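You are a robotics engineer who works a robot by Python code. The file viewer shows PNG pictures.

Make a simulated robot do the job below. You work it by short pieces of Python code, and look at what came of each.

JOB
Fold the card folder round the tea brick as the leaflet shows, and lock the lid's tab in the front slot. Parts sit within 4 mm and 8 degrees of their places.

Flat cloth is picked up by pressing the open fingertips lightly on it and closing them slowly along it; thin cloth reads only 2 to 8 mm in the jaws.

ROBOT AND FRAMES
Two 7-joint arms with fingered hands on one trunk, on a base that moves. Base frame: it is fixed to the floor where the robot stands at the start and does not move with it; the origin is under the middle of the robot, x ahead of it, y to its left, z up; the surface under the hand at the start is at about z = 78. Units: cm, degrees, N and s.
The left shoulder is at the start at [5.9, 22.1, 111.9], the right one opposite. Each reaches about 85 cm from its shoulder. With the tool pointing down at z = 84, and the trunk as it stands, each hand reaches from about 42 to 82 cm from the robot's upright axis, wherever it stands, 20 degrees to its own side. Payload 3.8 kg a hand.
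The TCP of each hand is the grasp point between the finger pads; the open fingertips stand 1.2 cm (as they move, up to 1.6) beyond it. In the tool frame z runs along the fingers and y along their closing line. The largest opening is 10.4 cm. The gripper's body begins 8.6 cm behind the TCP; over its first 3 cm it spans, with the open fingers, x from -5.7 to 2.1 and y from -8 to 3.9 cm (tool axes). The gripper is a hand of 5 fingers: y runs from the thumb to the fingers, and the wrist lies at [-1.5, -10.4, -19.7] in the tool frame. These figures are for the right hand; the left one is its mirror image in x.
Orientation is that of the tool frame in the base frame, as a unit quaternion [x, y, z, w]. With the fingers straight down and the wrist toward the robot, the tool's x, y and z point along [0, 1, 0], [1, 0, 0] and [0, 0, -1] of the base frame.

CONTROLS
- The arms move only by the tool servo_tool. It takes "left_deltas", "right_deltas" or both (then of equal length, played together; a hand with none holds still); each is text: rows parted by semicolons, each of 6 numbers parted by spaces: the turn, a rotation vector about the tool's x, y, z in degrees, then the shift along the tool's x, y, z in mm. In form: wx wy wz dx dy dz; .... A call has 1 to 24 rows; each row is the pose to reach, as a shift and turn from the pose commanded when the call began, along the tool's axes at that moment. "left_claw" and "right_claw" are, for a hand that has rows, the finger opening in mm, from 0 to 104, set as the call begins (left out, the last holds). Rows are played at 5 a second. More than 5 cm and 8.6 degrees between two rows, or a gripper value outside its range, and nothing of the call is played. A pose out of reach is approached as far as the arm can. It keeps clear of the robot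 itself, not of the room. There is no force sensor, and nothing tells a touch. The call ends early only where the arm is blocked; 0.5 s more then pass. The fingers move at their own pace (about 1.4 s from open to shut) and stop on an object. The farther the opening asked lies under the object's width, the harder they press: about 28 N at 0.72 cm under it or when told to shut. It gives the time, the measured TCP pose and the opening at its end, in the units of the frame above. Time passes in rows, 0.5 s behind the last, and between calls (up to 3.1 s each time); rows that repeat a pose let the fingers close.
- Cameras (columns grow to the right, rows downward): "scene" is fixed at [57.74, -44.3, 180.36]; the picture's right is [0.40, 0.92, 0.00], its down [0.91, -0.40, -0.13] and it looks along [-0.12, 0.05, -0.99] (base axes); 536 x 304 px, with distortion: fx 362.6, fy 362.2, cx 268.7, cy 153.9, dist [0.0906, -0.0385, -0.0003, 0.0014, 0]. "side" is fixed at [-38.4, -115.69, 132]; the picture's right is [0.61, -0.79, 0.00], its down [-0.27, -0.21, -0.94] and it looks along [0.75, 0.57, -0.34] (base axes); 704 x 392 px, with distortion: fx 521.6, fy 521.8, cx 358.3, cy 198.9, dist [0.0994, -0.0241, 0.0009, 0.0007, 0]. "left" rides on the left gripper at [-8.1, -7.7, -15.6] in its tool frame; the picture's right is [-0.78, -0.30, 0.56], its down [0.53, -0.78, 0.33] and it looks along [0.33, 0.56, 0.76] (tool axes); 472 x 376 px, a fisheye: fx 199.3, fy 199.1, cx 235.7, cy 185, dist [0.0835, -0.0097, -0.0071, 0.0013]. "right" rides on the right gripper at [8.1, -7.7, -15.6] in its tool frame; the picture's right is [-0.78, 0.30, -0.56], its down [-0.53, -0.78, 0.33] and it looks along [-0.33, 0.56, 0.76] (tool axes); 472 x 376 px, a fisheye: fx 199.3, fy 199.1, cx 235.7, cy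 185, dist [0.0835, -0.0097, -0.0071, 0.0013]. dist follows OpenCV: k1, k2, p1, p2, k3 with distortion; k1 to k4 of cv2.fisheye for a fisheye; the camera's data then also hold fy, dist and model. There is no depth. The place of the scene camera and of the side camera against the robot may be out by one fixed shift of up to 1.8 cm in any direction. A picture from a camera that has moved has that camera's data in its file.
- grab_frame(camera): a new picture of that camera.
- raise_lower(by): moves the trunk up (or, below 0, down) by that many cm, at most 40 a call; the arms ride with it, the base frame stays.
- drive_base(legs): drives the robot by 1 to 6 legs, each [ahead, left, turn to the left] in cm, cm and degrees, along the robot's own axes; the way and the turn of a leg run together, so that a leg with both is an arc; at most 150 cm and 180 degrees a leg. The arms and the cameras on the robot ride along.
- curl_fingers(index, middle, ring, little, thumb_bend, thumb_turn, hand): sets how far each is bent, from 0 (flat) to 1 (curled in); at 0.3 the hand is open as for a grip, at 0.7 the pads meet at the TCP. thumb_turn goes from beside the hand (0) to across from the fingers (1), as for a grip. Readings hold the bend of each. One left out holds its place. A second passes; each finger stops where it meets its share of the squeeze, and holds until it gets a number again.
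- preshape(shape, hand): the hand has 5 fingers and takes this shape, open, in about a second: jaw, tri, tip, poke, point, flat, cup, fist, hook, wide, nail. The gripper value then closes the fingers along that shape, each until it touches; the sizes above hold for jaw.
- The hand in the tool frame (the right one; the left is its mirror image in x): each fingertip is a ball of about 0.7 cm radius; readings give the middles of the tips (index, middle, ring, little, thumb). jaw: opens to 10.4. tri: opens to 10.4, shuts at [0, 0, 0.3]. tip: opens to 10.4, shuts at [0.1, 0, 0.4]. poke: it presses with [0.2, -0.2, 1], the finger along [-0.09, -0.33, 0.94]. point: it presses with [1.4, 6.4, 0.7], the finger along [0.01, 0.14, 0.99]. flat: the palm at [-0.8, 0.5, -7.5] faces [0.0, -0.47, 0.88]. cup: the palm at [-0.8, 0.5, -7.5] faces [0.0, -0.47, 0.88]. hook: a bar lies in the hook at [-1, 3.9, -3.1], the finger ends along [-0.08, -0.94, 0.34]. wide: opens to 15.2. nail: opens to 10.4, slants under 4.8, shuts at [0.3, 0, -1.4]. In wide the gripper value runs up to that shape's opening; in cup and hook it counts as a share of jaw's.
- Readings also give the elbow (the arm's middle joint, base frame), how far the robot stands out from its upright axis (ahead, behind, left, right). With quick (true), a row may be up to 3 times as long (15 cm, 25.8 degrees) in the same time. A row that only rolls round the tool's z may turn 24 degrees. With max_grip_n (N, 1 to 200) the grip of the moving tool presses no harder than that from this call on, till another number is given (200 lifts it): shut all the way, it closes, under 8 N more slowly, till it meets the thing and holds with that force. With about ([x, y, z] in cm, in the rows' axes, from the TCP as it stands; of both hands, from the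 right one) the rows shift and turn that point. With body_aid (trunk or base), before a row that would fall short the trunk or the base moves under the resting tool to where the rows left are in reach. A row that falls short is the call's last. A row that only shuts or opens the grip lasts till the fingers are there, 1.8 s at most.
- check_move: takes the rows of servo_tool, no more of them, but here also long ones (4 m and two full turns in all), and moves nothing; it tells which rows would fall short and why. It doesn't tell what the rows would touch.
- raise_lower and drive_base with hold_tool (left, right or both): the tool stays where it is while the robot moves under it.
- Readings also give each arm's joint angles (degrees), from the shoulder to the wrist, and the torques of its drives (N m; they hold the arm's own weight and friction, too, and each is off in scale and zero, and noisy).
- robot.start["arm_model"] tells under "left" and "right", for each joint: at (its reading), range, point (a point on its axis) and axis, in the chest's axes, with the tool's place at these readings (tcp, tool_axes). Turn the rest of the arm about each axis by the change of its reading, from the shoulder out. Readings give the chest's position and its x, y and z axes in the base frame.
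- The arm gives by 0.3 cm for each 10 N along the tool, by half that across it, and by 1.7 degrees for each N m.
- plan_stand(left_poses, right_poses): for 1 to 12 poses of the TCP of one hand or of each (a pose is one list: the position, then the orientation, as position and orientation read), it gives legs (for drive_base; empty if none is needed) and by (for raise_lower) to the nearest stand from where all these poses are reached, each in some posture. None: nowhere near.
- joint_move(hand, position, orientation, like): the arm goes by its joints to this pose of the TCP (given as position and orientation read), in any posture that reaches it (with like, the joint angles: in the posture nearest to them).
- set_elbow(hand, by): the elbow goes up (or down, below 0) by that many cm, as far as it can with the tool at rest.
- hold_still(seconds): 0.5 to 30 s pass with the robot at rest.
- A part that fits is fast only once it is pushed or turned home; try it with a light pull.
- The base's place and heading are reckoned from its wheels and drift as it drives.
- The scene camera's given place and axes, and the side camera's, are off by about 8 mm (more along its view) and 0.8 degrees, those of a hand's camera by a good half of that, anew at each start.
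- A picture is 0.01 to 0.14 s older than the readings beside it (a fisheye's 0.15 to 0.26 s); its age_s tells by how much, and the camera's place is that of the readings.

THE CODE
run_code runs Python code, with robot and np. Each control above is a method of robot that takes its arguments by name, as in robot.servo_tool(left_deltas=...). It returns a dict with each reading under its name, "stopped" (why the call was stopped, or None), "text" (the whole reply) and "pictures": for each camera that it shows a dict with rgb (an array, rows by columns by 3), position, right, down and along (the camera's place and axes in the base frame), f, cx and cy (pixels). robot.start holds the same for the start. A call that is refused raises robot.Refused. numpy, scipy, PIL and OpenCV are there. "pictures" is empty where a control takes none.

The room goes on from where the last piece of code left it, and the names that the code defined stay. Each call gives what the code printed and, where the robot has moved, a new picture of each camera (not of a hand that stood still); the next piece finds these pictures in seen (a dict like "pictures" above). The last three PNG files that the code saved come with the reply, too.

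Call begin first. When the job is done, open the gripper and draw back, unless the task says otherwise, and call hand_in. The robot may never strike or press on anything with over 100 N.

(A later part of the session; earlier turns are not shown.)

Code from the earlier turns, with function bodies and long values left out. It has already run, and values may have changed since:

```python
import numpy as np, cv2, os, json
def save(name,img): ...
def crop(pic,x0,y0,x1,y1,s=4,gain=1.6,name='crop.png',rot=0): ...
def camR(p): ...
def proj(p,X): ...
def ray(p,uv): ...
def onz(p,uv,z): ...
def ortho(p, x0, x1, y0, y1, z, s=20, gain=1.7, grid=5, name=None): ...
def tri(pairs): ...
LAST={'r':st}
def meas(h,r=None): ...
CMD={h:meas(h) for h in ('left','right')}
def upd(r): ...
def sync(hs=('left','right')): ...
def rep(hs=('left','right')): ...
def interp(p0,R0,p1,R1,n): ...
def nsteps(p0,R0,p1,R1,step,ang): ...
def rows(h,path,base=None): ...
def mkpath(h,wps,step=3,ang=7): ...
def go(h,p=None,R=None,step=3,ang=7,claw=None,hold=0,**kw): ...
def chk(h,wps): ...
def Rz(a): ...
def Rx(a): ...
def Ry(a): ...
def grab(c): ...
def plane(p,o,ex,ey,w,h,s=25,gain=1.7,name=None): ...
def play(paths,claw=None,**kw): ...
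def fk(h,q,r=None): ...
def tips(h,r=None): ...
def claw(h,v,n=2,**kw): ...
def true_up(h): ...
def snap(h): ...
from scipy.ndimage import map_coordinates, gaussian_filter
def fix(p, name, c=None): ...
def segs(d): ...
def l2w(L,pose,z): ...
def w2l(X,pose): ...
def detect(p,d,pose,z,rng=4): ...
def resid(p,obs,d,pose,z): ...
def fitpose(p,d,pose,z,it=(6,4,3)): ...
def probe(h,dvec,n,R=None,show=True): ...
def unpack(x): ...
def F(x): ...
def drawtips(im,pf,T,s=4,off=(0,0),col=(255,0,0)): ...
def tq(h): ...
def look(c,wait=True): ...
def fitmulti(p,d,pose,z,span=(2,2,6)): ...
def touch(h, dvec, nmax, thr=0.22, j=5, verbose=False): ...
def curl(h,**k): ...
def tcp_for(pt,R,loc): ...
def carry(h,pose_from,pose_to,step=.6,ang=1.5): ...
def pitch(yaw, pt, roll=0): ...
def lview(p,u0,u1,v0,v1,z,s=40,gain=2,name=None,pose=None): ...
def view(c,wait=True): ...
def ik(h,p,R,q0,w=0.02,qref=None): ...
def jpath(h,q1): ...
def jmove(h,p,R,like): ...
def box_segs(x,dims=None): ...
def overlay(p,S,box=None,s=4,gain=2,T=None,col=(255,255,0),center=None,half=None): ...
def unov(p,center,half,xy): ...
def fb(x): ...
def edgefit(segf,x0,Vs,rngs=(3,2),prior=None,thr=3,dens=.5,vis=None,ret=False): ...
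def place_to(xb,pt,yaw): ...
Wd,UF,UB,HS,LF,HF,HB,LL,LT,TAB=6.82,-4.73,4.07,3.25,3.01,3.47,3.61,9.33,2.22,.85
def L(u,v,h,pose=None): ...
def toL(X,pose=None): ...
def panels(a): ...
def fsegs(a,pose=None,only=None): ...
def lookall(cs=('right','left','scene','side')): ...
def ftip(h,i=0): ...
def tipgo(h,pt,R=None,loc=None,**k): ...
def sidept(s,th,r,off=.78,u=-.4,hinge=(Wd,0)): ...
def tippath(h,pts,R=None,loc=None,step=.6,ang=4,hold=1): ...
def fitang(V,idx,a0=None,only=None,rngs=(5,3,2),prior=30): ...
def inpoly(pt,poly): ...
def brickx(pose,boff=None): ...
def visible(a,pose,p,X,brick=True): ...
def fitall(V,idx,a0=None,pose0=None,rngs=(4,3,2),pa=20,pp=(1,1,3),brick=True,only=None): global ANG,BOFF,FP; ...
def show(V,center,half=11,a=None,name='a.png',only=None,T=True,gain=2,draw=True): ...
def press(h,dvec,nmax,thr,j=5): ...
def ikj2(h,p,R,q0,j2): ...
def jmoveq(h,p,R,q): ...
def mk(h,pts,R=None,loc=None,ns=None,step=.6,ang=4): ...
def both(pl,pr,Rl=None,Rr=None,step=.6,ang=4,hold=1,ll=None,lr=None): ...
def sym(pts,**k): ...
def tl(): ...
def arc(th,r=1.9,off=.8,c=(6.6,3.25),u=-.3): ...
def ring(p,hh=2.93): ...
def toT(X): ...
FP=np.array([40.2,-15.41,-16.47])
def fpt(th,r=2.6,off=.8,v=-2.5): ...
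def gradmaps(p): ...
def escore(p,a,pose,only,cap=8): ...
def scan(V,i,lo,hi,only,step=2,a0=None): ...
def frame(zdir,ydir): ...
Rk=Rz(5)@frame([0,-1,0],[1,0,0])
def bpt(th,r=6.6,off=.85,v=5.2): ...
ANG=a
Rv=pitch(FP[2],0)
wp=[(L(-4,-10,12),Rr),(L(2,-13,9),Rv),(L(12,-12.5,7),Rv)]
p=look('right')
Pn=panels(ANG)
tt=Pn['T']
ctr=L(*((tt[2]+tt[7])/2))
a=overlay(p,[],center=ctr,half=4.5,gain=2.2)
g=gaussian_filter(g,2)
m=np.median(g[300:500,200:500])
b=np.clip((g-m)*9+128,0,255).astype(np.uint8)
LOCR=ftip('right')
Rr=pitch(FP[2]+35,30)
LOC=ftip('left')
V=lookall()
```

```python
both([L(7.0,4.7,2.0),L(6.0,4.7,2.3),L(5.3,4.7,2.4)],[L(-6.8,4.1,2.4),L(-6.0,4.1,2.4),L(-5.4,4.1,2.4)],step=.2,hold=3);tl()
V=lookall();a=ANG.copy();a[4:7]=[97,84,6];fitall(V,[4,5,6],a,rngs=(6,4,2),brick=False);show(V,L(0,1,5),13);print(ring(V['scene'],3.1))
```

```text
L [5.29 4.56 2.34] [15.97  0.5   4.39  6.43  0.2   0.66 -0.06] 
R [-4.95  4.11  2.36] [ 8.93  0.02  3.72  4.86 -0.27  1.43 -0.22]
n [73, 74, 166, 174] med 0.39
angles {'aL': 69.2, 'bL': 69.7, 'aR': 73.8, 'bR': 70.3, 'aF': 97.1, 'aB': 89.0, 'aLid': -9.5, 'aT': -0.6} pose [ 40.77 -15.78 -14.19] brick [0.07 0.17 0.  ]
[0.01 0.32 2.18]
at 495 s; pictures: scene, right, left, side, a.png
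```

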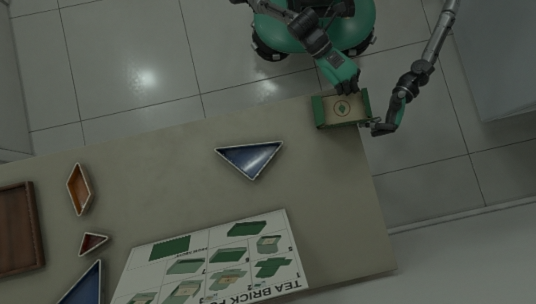

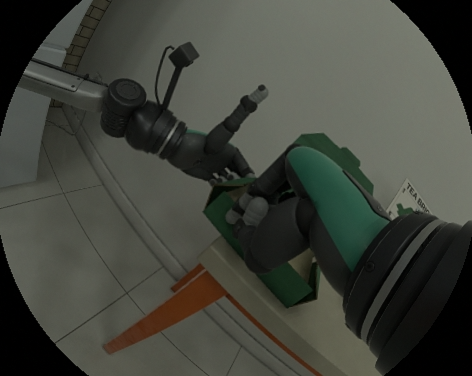

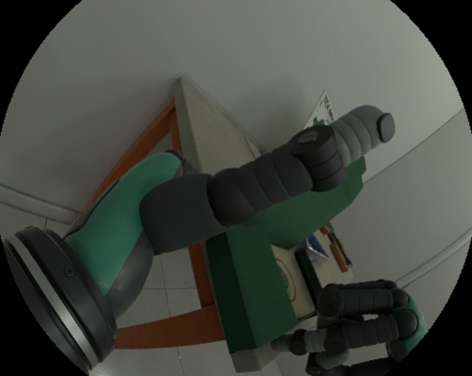

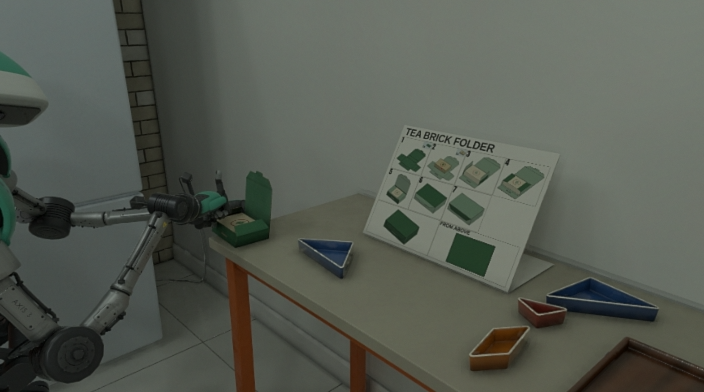

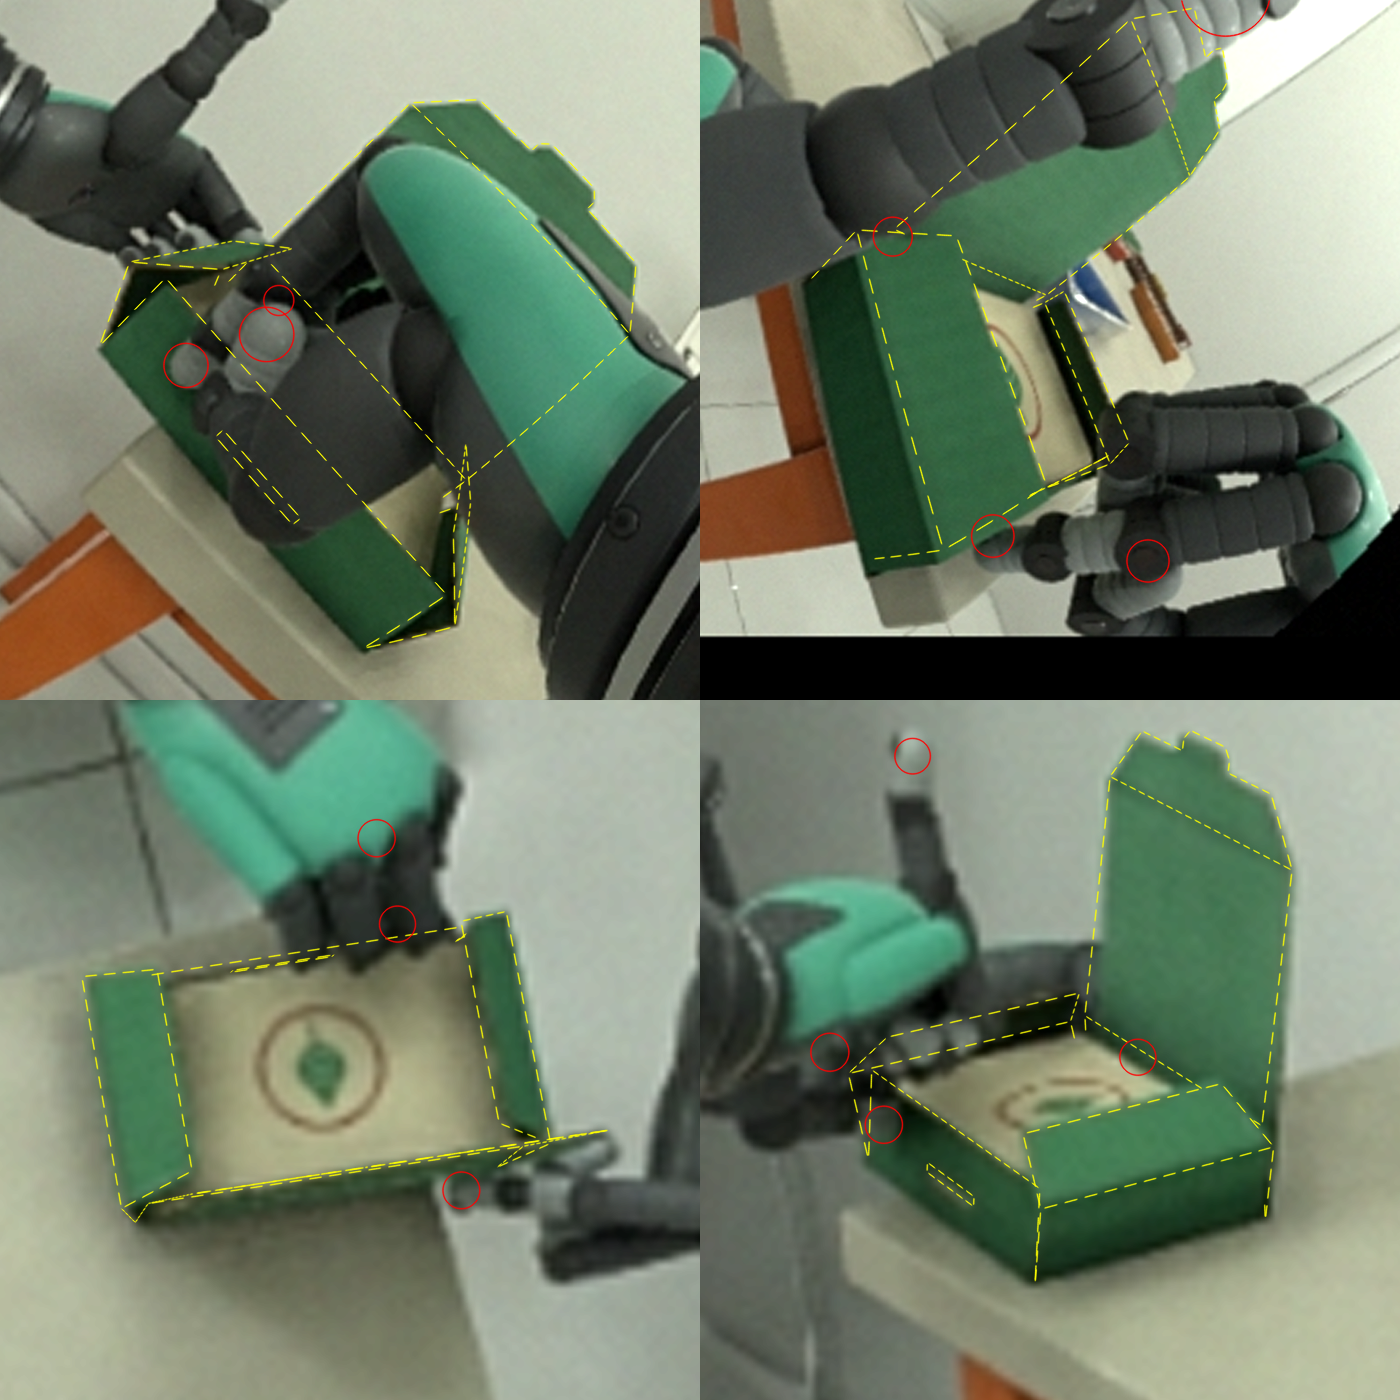

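```python
both([L(4.7,4.7,2.5)],[L(-5.45,4.1,2.4)],step=.12,hold=8);tl()
V=lookall();a=ANG.copy();a[4:7]=[100,86,4]
ANG=a;ANG[5]=scan(V,5,76,100,['lid','T'],step=1);fitall(V,[4,5],rngs=(4,2),brick=False);show(V,L(0,1,5),13);print(ring(V['scene'],3.1))
```

```text
L [4.97 4.58 2.33] [16.23  0.85  3.75  6.74  0.07  0.58 -0.03] 
R [-4.85  4.12  2.57] [ 9.11 -0.77  4.03  5.27 -0.24  1.62 -0.17]
aB 89.0 {'right': 87.0, 'left': 89.0, 'scene': 89.0, 'side': 89.0}
n [68, 114, 158, 168] med 0.6
angles {'aL': 69.2, 'bL': 69.7, 'aR': 73.8, 'bR': 70.3, 'aF': 96.5, 'aB': 89.6, 'aLid': 4.0, 'aT': -0.6} pose [ 40.86 -15.79 -15.26] brick [0.07 0.17 0.  ]
[0.08 0.35 2.15]
at 498 s; pictures: scene, left, side, a.png
```

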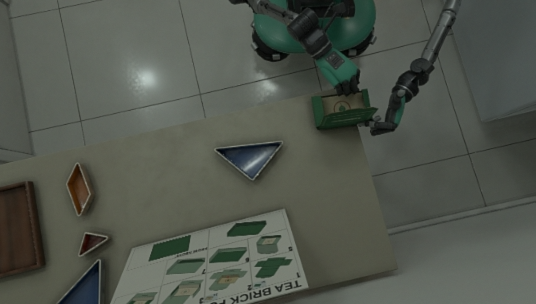

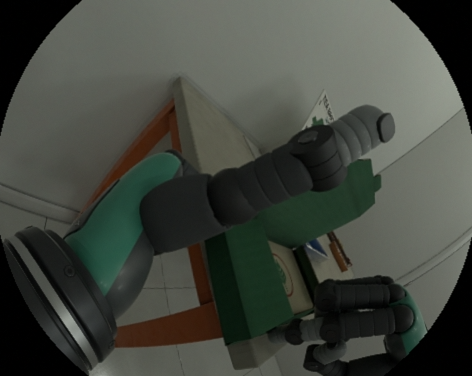

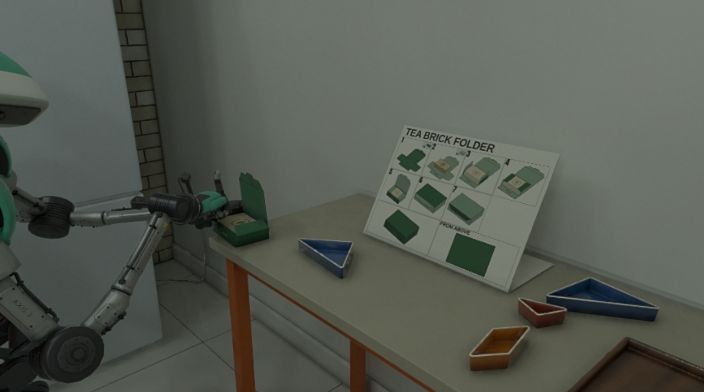

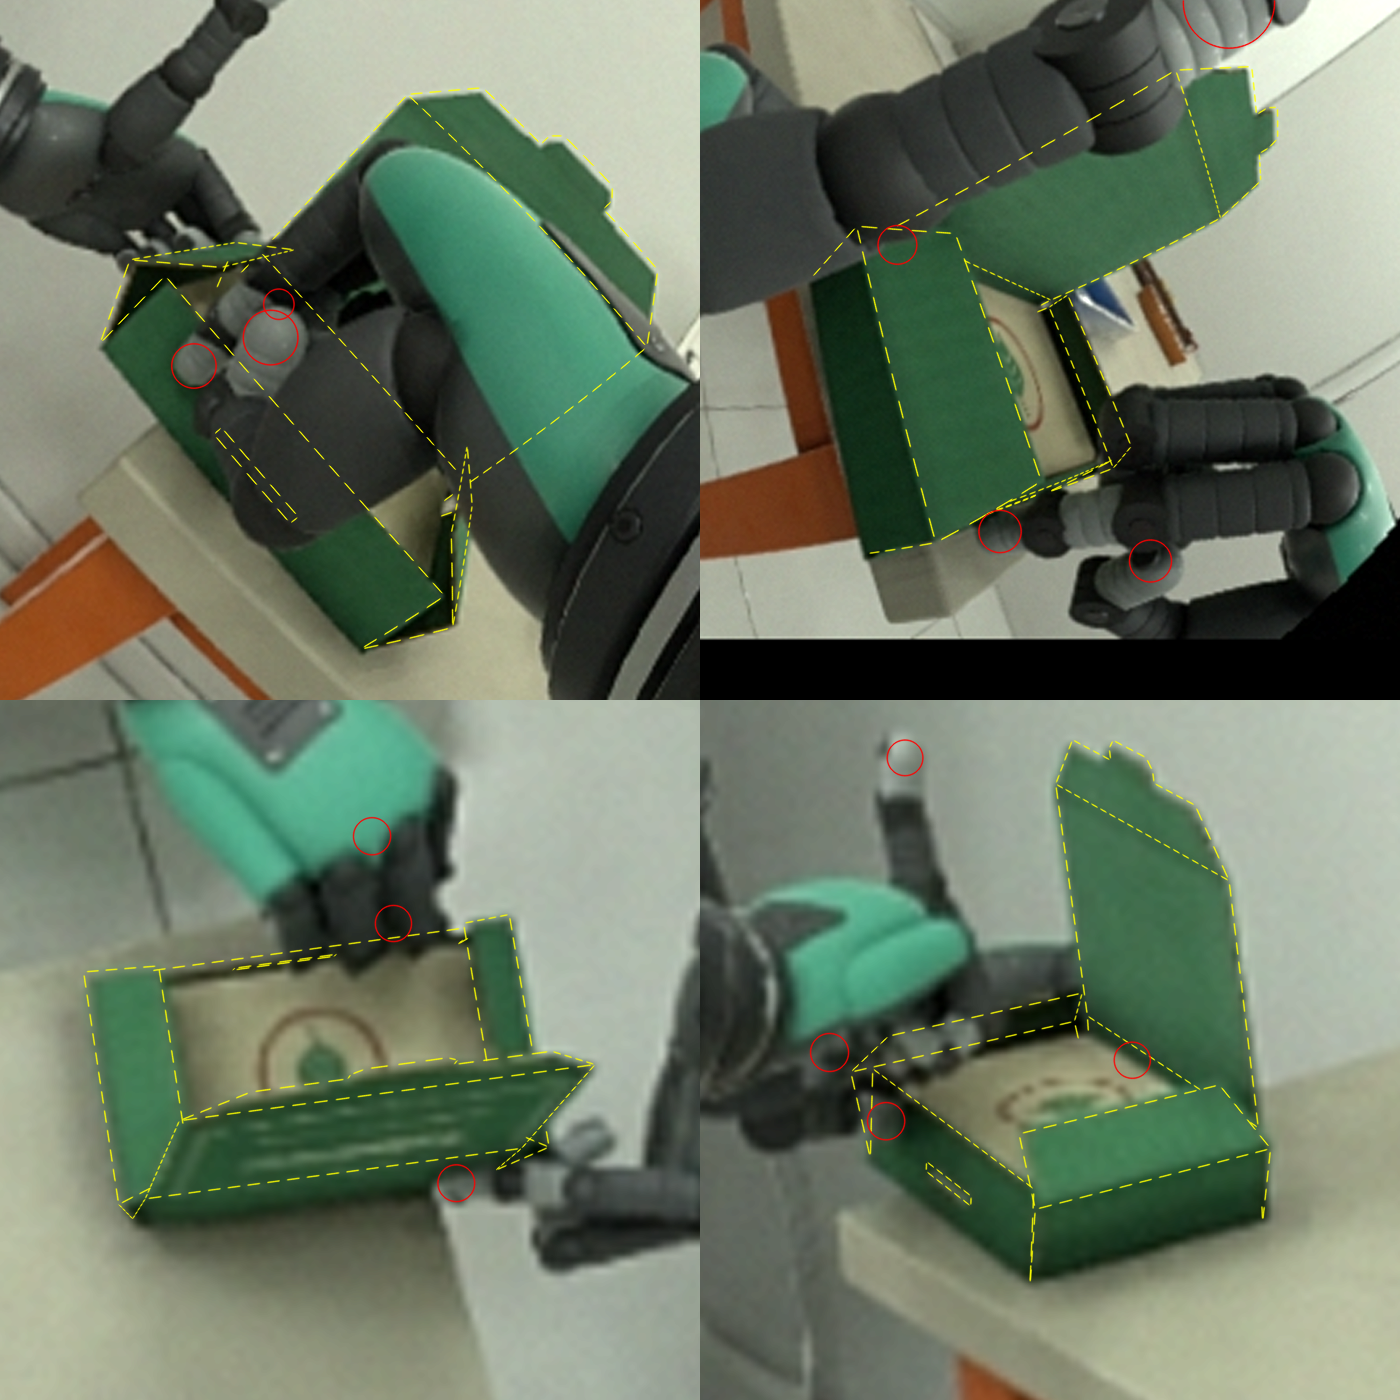

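```python
import inspect
V=lookall()
tl()
print(ANG,FP)
```

```text
L [4.79 4.66 2.33] [15.73  0.61  4.25  6.71  0.14  0.67 -0.04] 
R [-5.65  3.6   2.35] [ 9.26 -0.86  3.4   4.76  0.03  1.34 -0.18]
[69.24 69.69 73.81 70.34 96.46 89.62  4.   -0.57] [ 40.86 -15.79 -15.26]
at 499 s; pictures: scene, side
```

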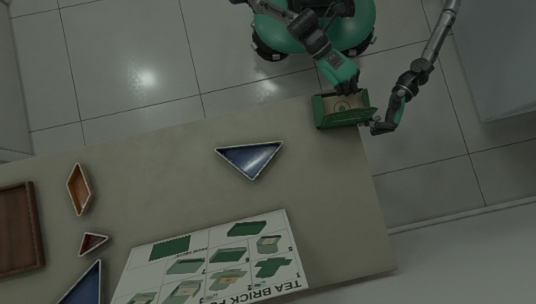

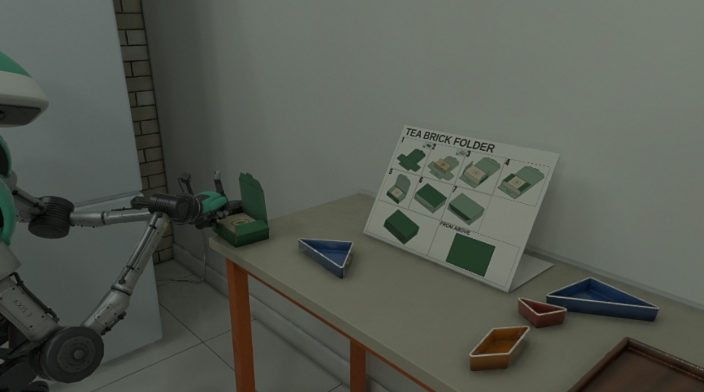

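```python
show(V,L(0,0,4),half=13,name='a.png')
show(V,L(0,0,4),half=13,name='b.png',draw=False)
print(CMD['left'][0],CMD['right'][0]); print(LAST['left_joint angles'] if 'left_joint angles' in LAST else LAST.keys())
print(LAST['right_joint angles'])
print(LOC,LOCR,ftip('left'),ftip('right'))
```

```text
[ 46.66 -12.13  80.47] [ 36.41 -10.8   80.91]
dict_keys(['r'])
Traceback (most recent call last):
  File "code85", line 4, in <module>
    print(LAST['right_joint angles'])
          ~~~~^^^^^^^^^^^^^^^^^^^^^^
KeyError: 'right_joint angles'
at 499 s; pictures: a.png, b.png
```

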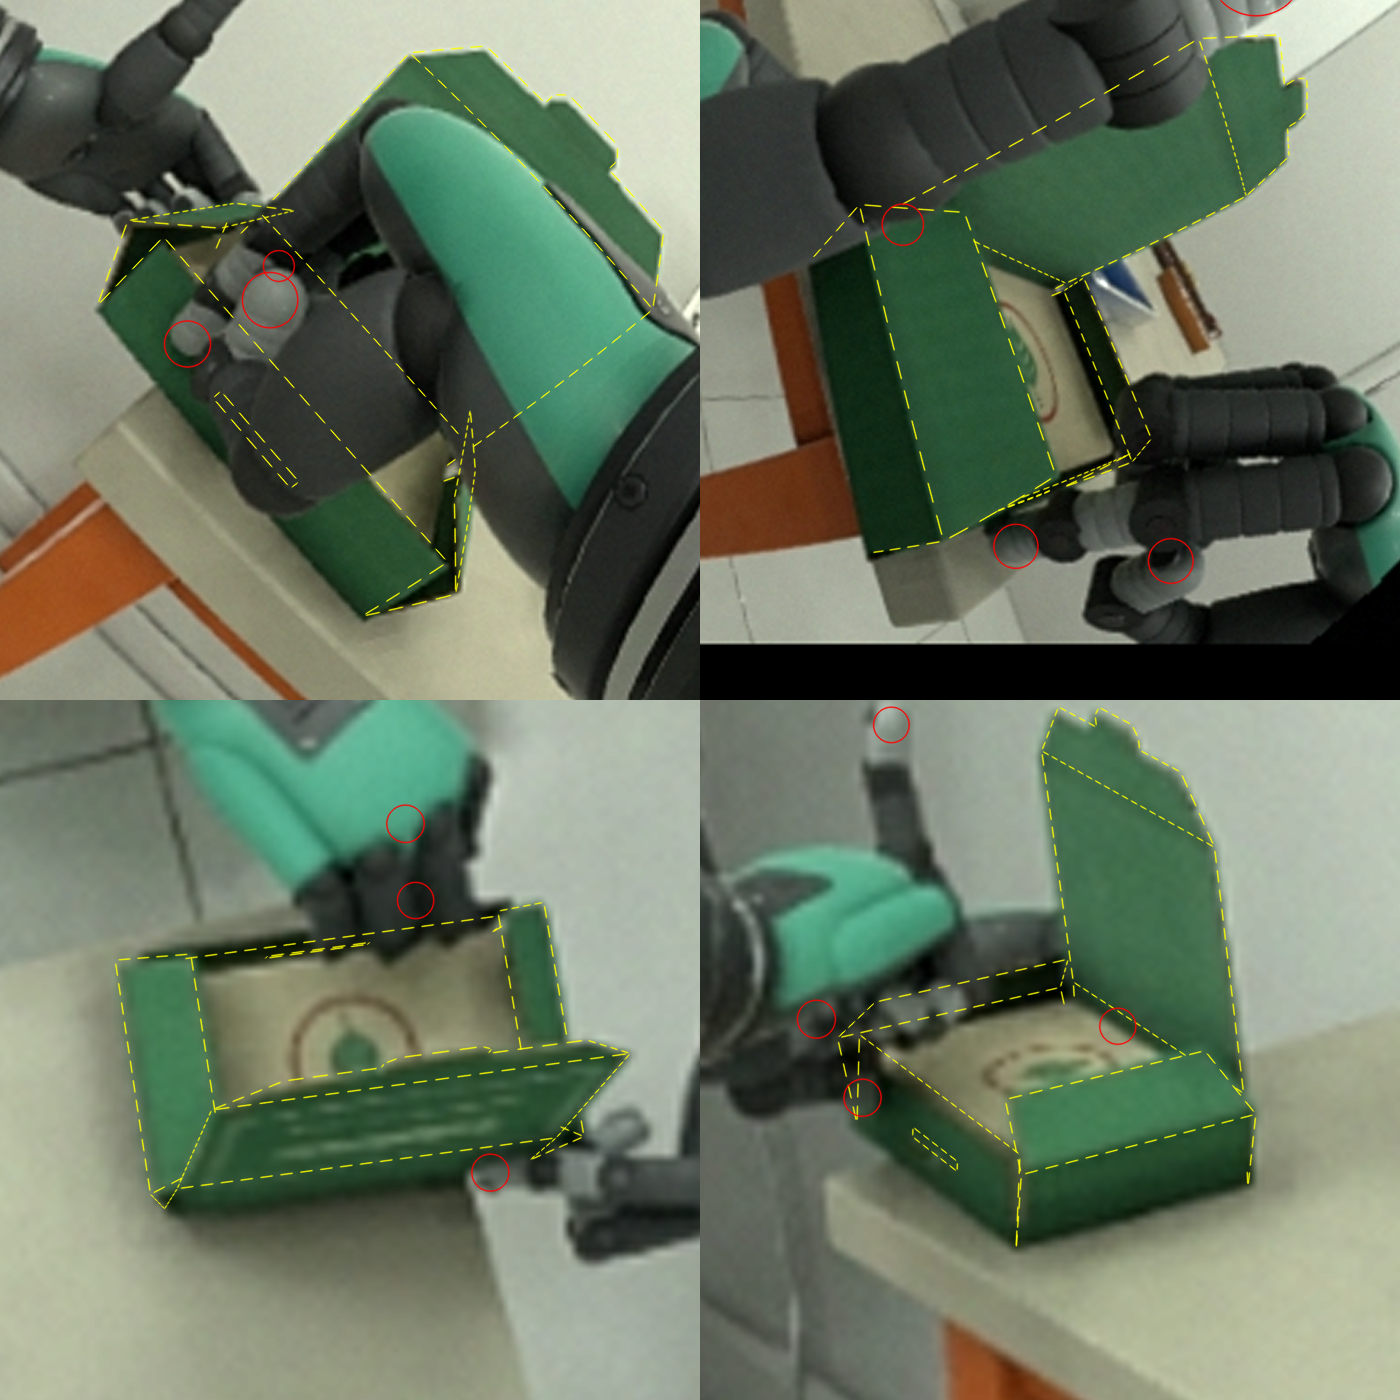

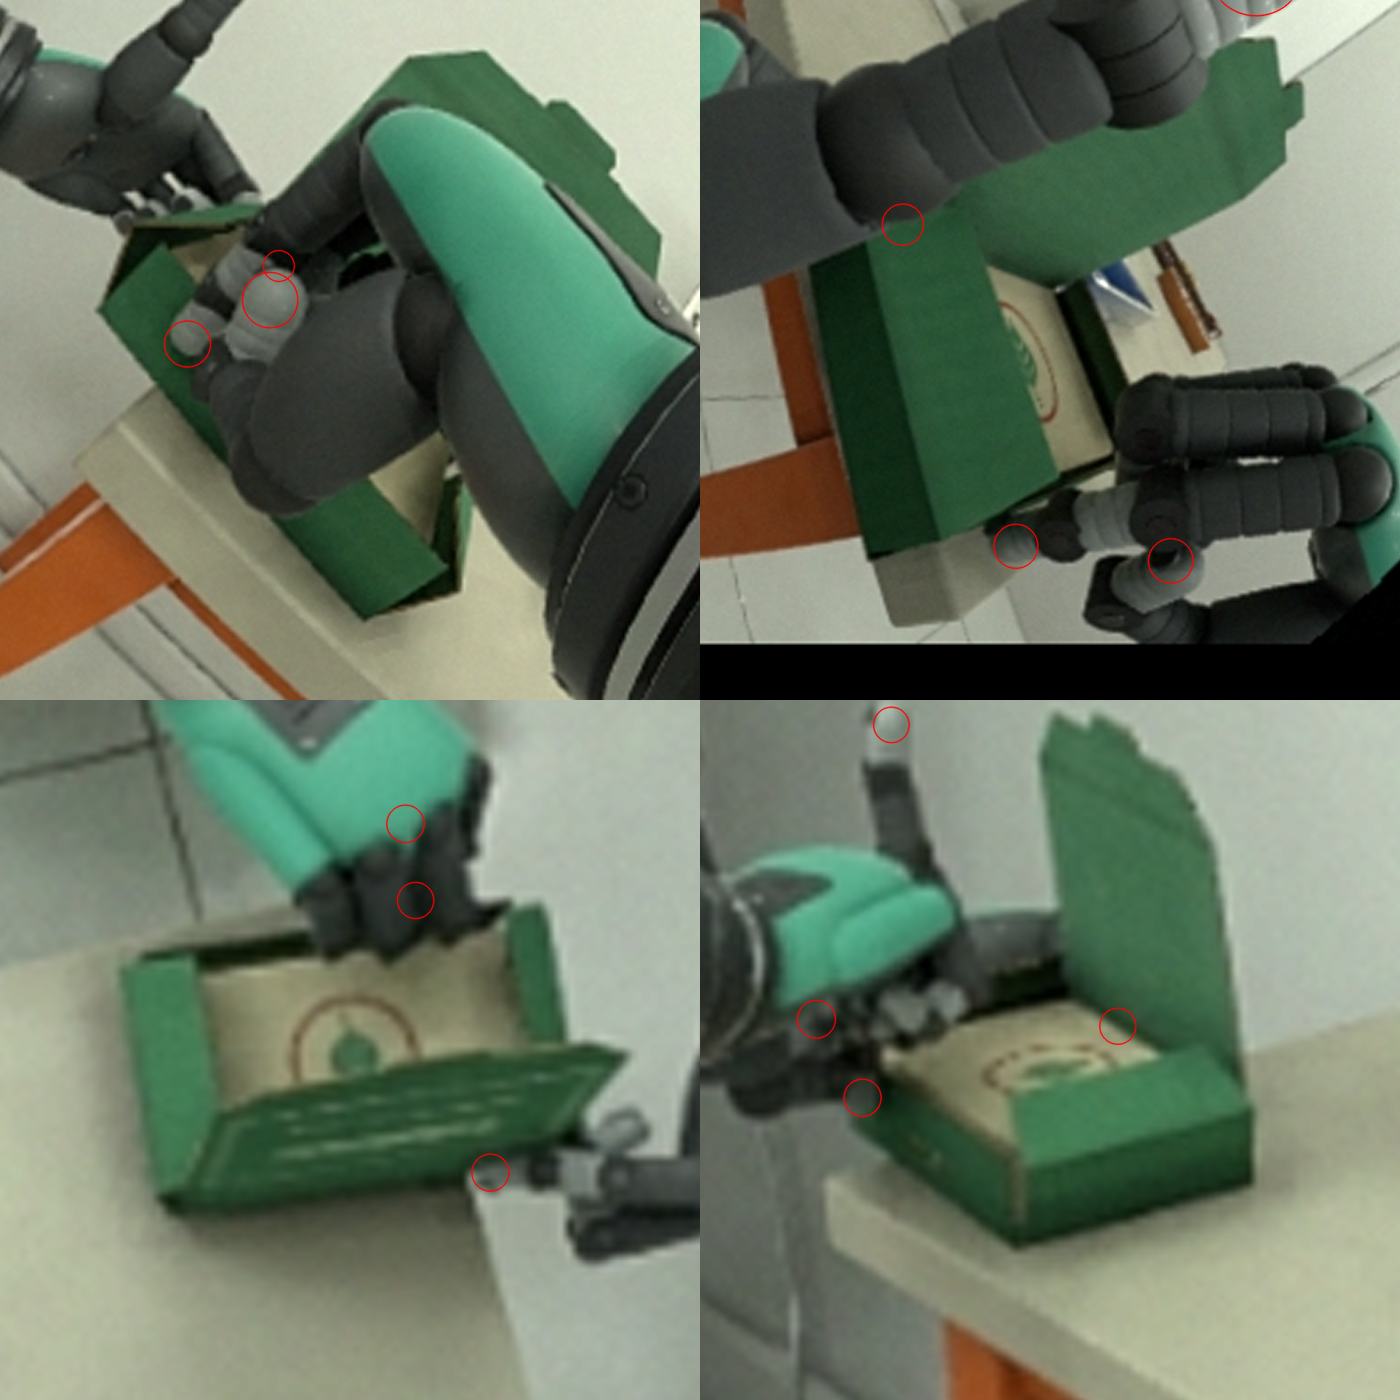

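```python
print(LAST['r'].keys())
def jn(): print('jl',np.round(LAST['r']['left_joint angles']),'jr',np.round(LAST['r']['right_joint angles']))
try: jn()
except Exception as e: print(e)
print(LOC,LOCR,ftip('left'),ftip('right'))
cl=toL(CMD['left'][0]+CMD['left'][1]@LOC);cr=toL(CMD['right'][0]+CMD['right'][1]@LOCR);print(cl,cr)
cl=np.ravel(cl);cr=np.ravel(cr)
for k in (1,2):
    both([L(*(cl+[-.05*k,0,0]))],[L(*(cr+[.12*k,0,0]))],hold=2);tl()
V=lookall();fitall(V,[4,5,6],brick=False)
show(V,L(0,0,4),half=13,name='a.png')
```

```text
dict_keys(['stopped', 'text', 't', 'left_position', 'left_orientation', 'left_opening', 'left_shape', 'left_bend', 'left_fingertips', 'left_joint angles', 'left_joint torques', 'left_elbow', 'right_position', 'right_orientation', 'right_opening', 'right_shape', 'right_bend', 'right_fingertips', 'right_joint angles', 'right_joint torques', 'right_elbow', 'trunk travel left (down, up)', 'robot x, y, heading', 'stands out', 'chest position', 'chest axes', 'pictures'])
jl [ 49.  30. -38.  87. 105. -13.  26.] jr [ 40.  15. -24. 118.  32. -62.  -3.]
[-0.25 -0.14  0.27] [0.28 0.02 0.35] [-0.19  0.08  0.32] [ 0.26 -0.46  0.1 ]
[[4.52 4.78 2.5 ]] [[-5.62  3.99  2.4 ]]
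L [4.79 4.66 2.33] [15.79  0.55  4.37  6.34  0.12  0.61 -0.04] 
R [-4.96  3.81  2.41] [ 9.11 -1.36  3.66  5.13 -0.09  1.48 -0.19]
L [4.61 4.71 2.28] [15.43  1.03  3.8   6.47  0.1   0.49 -0.03] 
R [-5.52  3.61  2.42] [ 9.09 -0.96  3.46  4.86  0.05  1.4  -0.24]
n [49, 75, 179, 178] med 0.6
angles {'aL': 69.2, 'bL': 69.7, 'aR': 73.8, 'bR': 70.3, 'aF': 94.7, 'aB': 98.4, 'aLid': -7.9, 'aT': -0.6} pose [ 40.86 -15.81 -14.74] brick [0.07 0.17 0.  ]
at 502 s; pictures: scene, side, a.png
```

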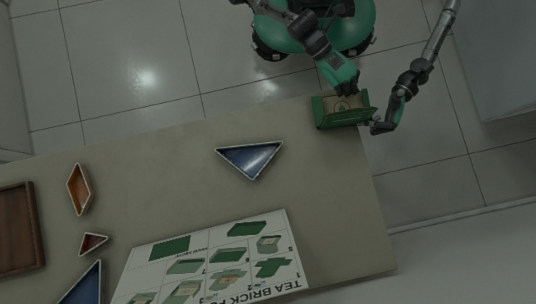

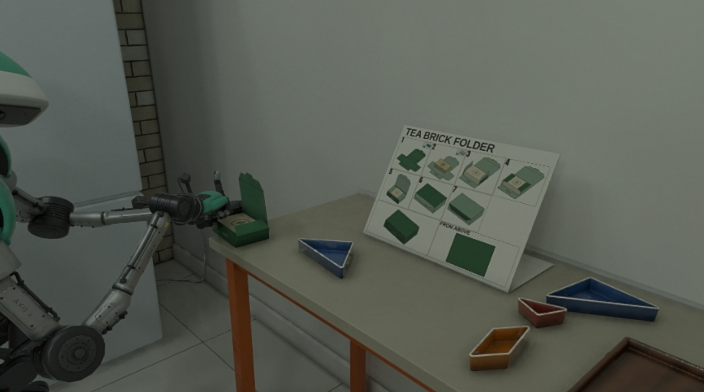

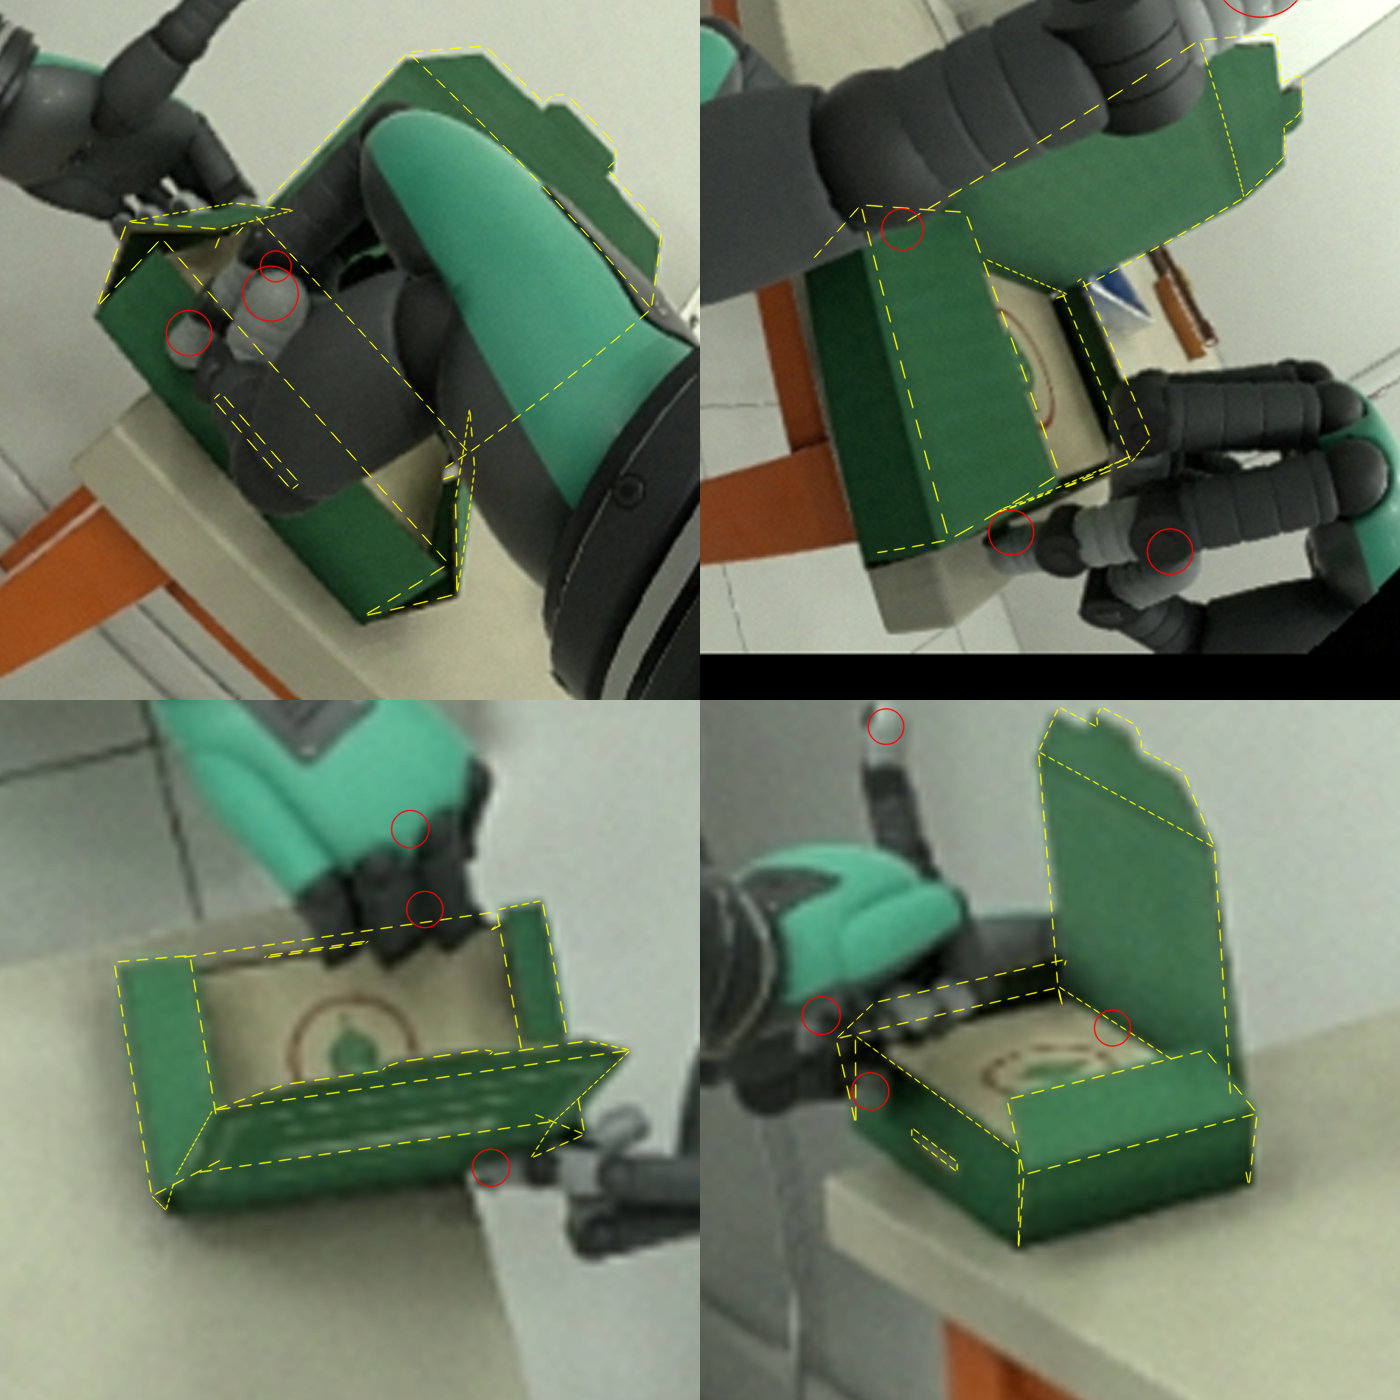

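```python
ANG[4:8]=[100,90,2,0]
both([L(5.2,4.8,2.3),L(6.2,4.8,2.0),L(7.2,5.0,1.8)],[L(-6.0,4.0,2.3),L(-6.8,4.0,2.1),L(-8,4.0,2.0)],step=.4,hold=2);tl()
V=lookall();ANG[4:8]=[78,66,0,0];fitall(V,[0,1,2,3,4,5,6,7],brick=False,rngs=(6,4,3,2))
show(V,L(0,0,4),half=13,name='a.png')
```

```text
L [7.13 4.83 1.71] [16.8   1.15  3.67  6.77  0.26  0.74 -0.03] 
R [-7.66  3.93  2.08] [ 8.72 -0.94  3.1   4.77  0.09  1.34 -0.18]
n [56, 115, 181, 172] med 0.33
angles {'aL': 62.1, 'bL': 68.5, 'aR': 80.6, 'bR': 64.9, 'aF': 73.3, 'aB': 70.0, 'aLid': -2.7, 'aT': -0.2} pose [ 40.79 -16.05 -14.32] brick [0.07 0.17 0.  ]
at 505 s; pictures: scene, right, left, side, a.png
```

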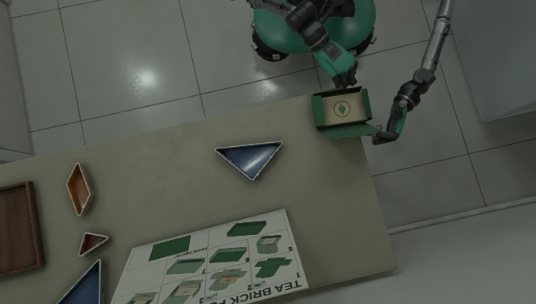

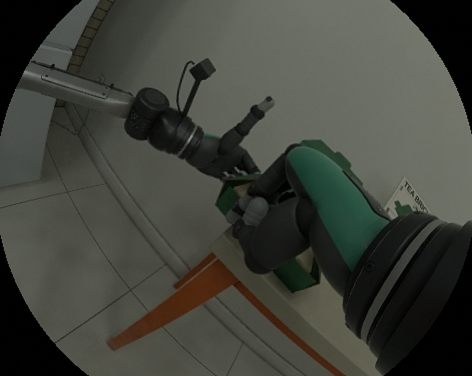

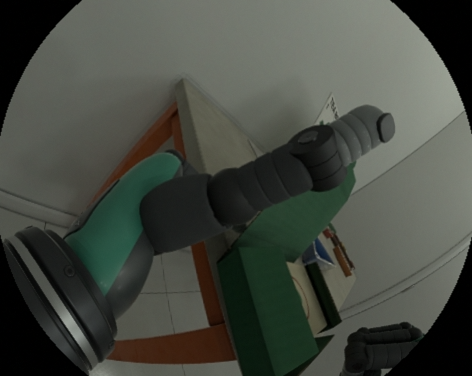

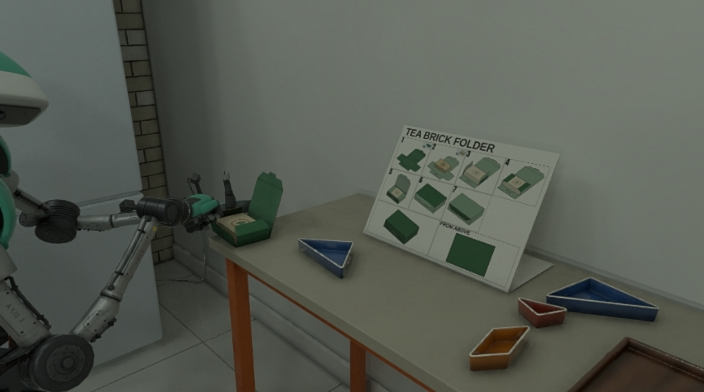

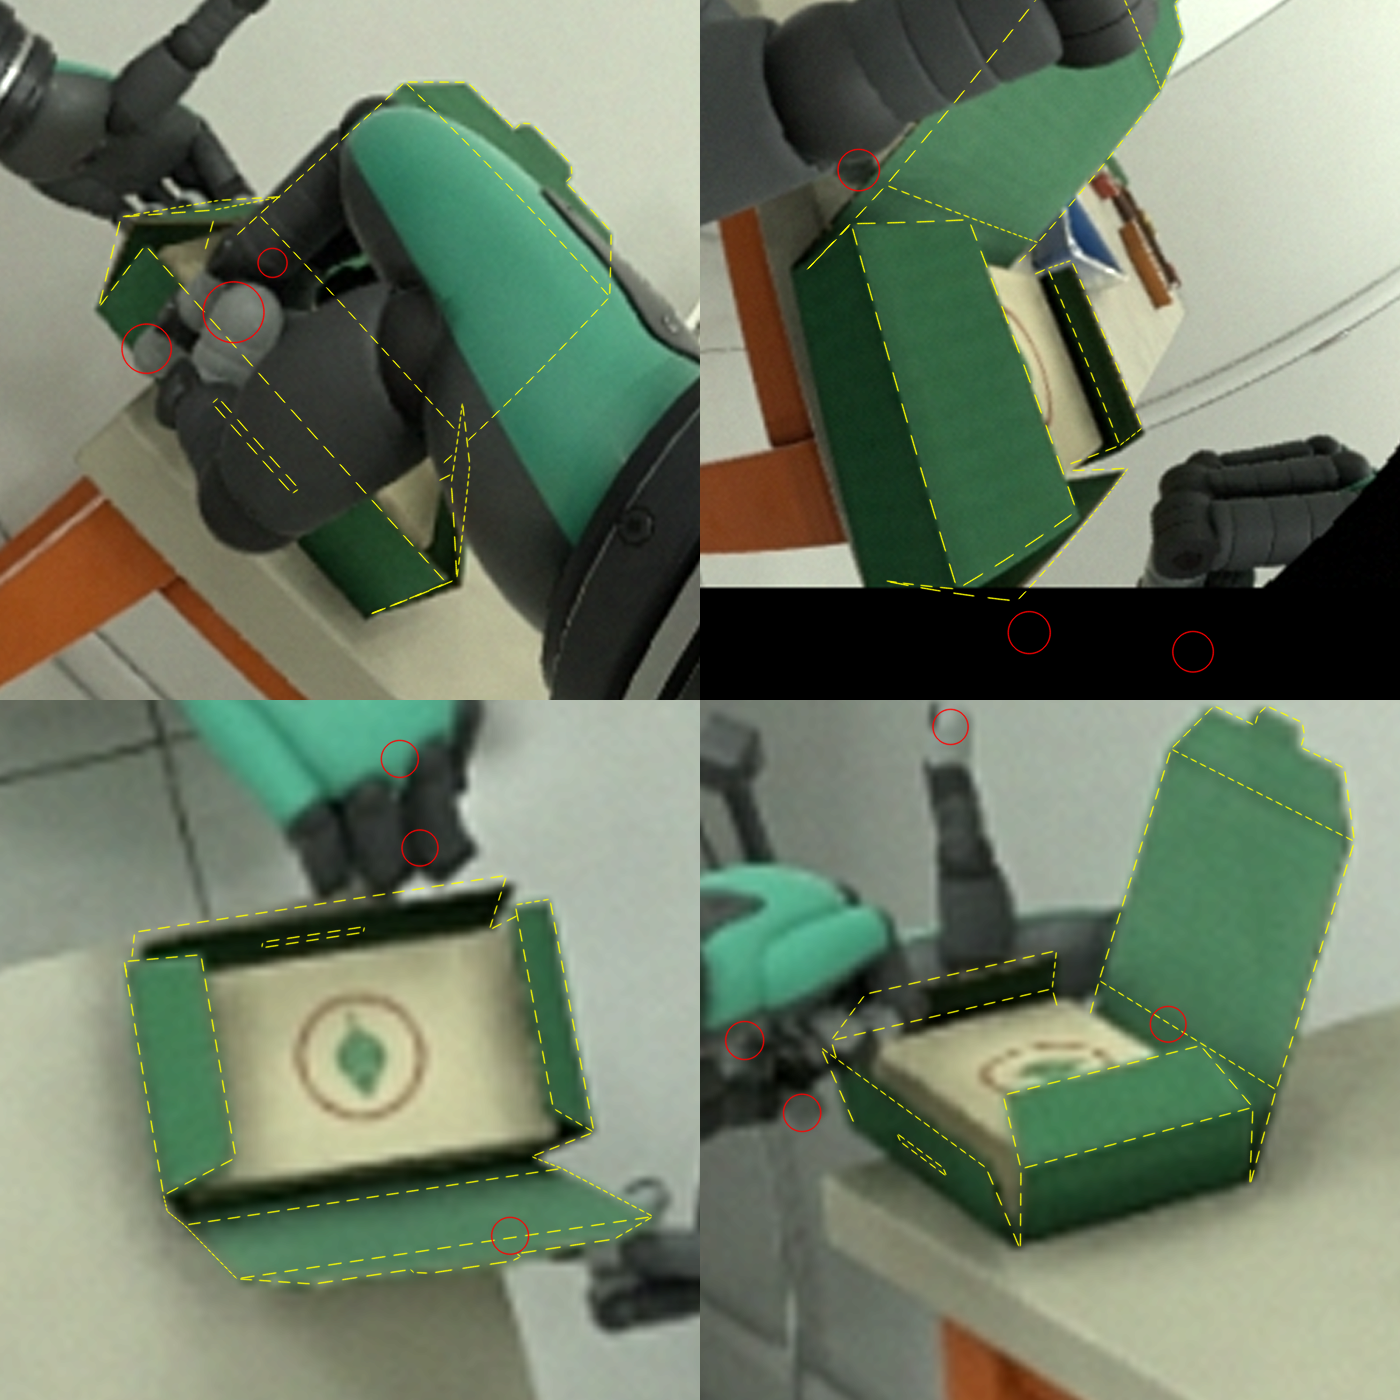

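```python
ANG[:]=[68,70,75,69,77,68,0,0];FP[:]=[40.82,-15.9,-14.5]
for h in ('left','right'):
    print(h,np.round([ftip(h,i) for i in range(5)],1).tolist())
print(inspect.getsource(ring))
print(ring(V['scene'],3.1))
def lp(ph,r,off=.9,v=5.0,hinge=(UB,3.6)):
    t=np.radians(ph);return L(hinge[0]-r*np.sin(t)+off*np.cos(t),v,hinge[1]+r*np.cos(t)+off*np.sin(t))
from scipy.spatial.transform import Rotation as Rot, Slerp
def sl(Ra,Rb,s): return Slerp([0,1],Rot.from_matrix([Ra,Rb]))(s).as_matrix()
Rend=frame([0.2,-.8,-.55],[.35,-.5,.8])
print(CMD['left'][1].round(2),Rk.round(2))
wps=[(L(10.5,5,4),Rk),(bpt(66,11.6,v=5),Rk),(lp(0,8),Rk),(lp(45,7.3),sl(Rk,Rend,.5)),(lp(90,6.5),Rend)]
print(chk('left',[(tcp_for(p,R,LOC),R) for p,R in wps]))
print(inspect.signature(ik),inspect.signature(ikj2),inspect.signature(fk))
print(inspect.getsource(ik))
```

```text
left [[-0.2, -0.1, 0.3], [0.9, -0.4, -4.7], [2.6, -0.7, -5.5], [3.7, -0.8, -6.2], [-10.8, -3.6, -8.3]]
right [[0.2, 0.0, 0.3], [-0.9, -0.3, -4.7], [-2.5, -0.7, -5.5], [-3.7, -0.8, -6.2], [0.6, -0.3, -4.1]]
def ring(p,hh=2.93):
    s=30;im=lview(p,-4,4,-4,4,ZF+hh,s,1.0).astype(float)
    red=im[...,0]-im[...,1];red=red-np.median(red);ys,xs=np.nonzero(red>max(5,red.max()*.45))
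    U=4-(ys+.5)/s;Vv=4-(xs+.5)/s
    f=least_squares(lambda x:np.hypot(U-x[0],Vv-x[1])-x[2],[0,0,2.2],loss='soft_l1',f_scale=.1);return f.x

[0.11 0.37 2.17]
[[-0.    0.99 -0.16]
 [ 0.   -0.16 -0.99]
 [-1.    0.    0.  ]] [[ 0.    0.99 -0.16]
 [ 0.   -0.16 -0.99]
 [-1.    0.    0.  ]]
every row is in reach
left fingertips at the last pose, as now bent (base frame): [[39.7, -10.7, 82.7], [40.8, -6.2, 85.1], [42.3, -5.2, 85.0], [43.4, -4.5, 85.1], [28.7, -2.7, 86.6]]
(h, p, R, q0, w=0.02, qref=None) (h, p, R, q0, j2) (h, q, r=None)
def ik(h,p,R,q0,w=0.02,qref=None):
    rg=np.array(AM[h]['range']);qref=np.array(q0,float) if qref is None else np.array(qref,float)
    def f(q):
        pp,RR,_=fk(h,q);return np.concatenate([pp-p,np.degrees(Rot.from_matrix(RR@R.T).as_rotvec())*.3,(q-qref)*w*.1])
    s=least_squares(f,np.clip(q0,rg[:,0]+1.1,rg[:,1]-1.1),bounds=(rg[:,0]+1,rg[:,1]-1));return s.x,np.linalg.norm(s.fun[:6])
at 505 s; pictures: scene, side
```

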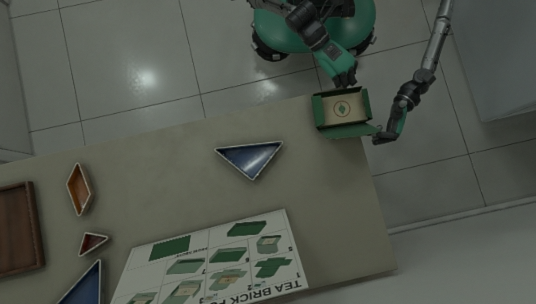

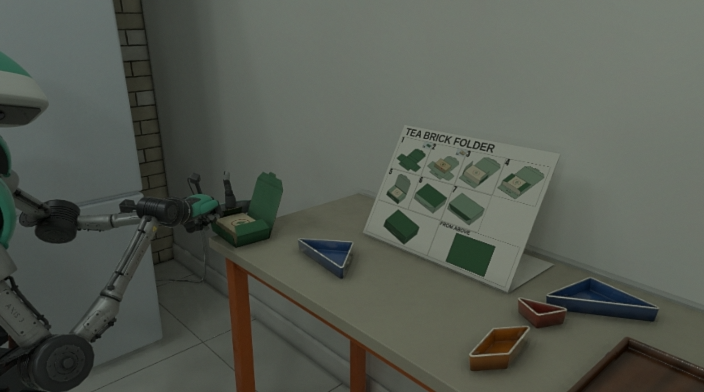

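```python
Rr=CMD['right'][1].copy()
camoff=Rr@np.array([8.1,-7.7,-15.6]);print(Rz(-FP[2])@camoff, Rz(-FP[2])@Rr@np.array([-.33,.56,.76]))
p=L(-11,0,22)-camoff;print(toL(p))
print(chk('right',[(L(-10,3,5),Rr),(p,Rr)]))
q0=LAST['r']['right_joint angles'];print(ik('right',p,Rr,q0))
R2=pitch(FP[2]+35,10);camoff2=R2@np.array([8.1,-7.7,-15.6]);p2=L(-8,-1,24)-camoff2;print(toL(p2),ik('right',p2,R2,q0))
```

```text
[-16.49  -1.74   9.66] [ 0.9   0.23 -0.38]
[[ 5.49  1.74 12.34]]
every row is in reach
right fingertips at the last pose, as now bent (base frame): [[46.9, -15.5, 90.3], [44.7, -17.5, 94.4], [44.6, -19.3, 94.9], [44.6, -20.6, 95.5], [44.5, -16.0, 93.9]]
(array([ 65.83,   8.84, -21.21,  93.19,  40.82, -66.5 ,  -9.02]), np.float64(0.0010045664253928092))
[[ 5.08 -1.73  9.97]] (array([ 76.09,   8.32, -23.01,  81.14,  40.99, -84.28,  -9.56]), np.float64(0.0015871204950361492))
at 505 s; pictures: scene, side
```

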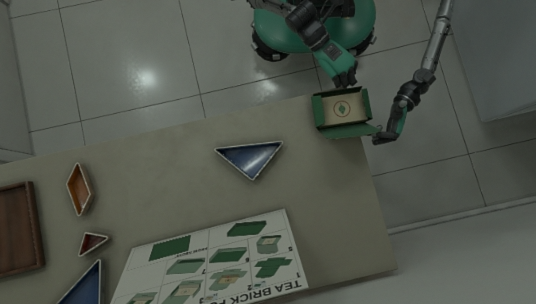

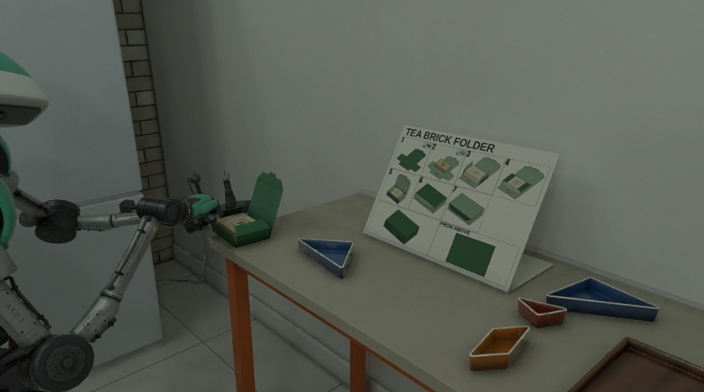

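```python
play({'right':mkpath('right',[(L(-9,3.5,4),Rr),(L(-7,1,10),Rr),(L(-2,-4,14),Rr)],2,7)})
robot.hold_still(seconds=.5)
V=lookall();jn()
show(V,L(0,0,4),half=13,name='a.png')
```

```text
jl [ 50.  24. -33.  79. 108. -18.  18.] jr [ 57.  18. -14. 112.  48. -74.  -6.]
at 509 s; pictures: scene, right, side, a.png
```

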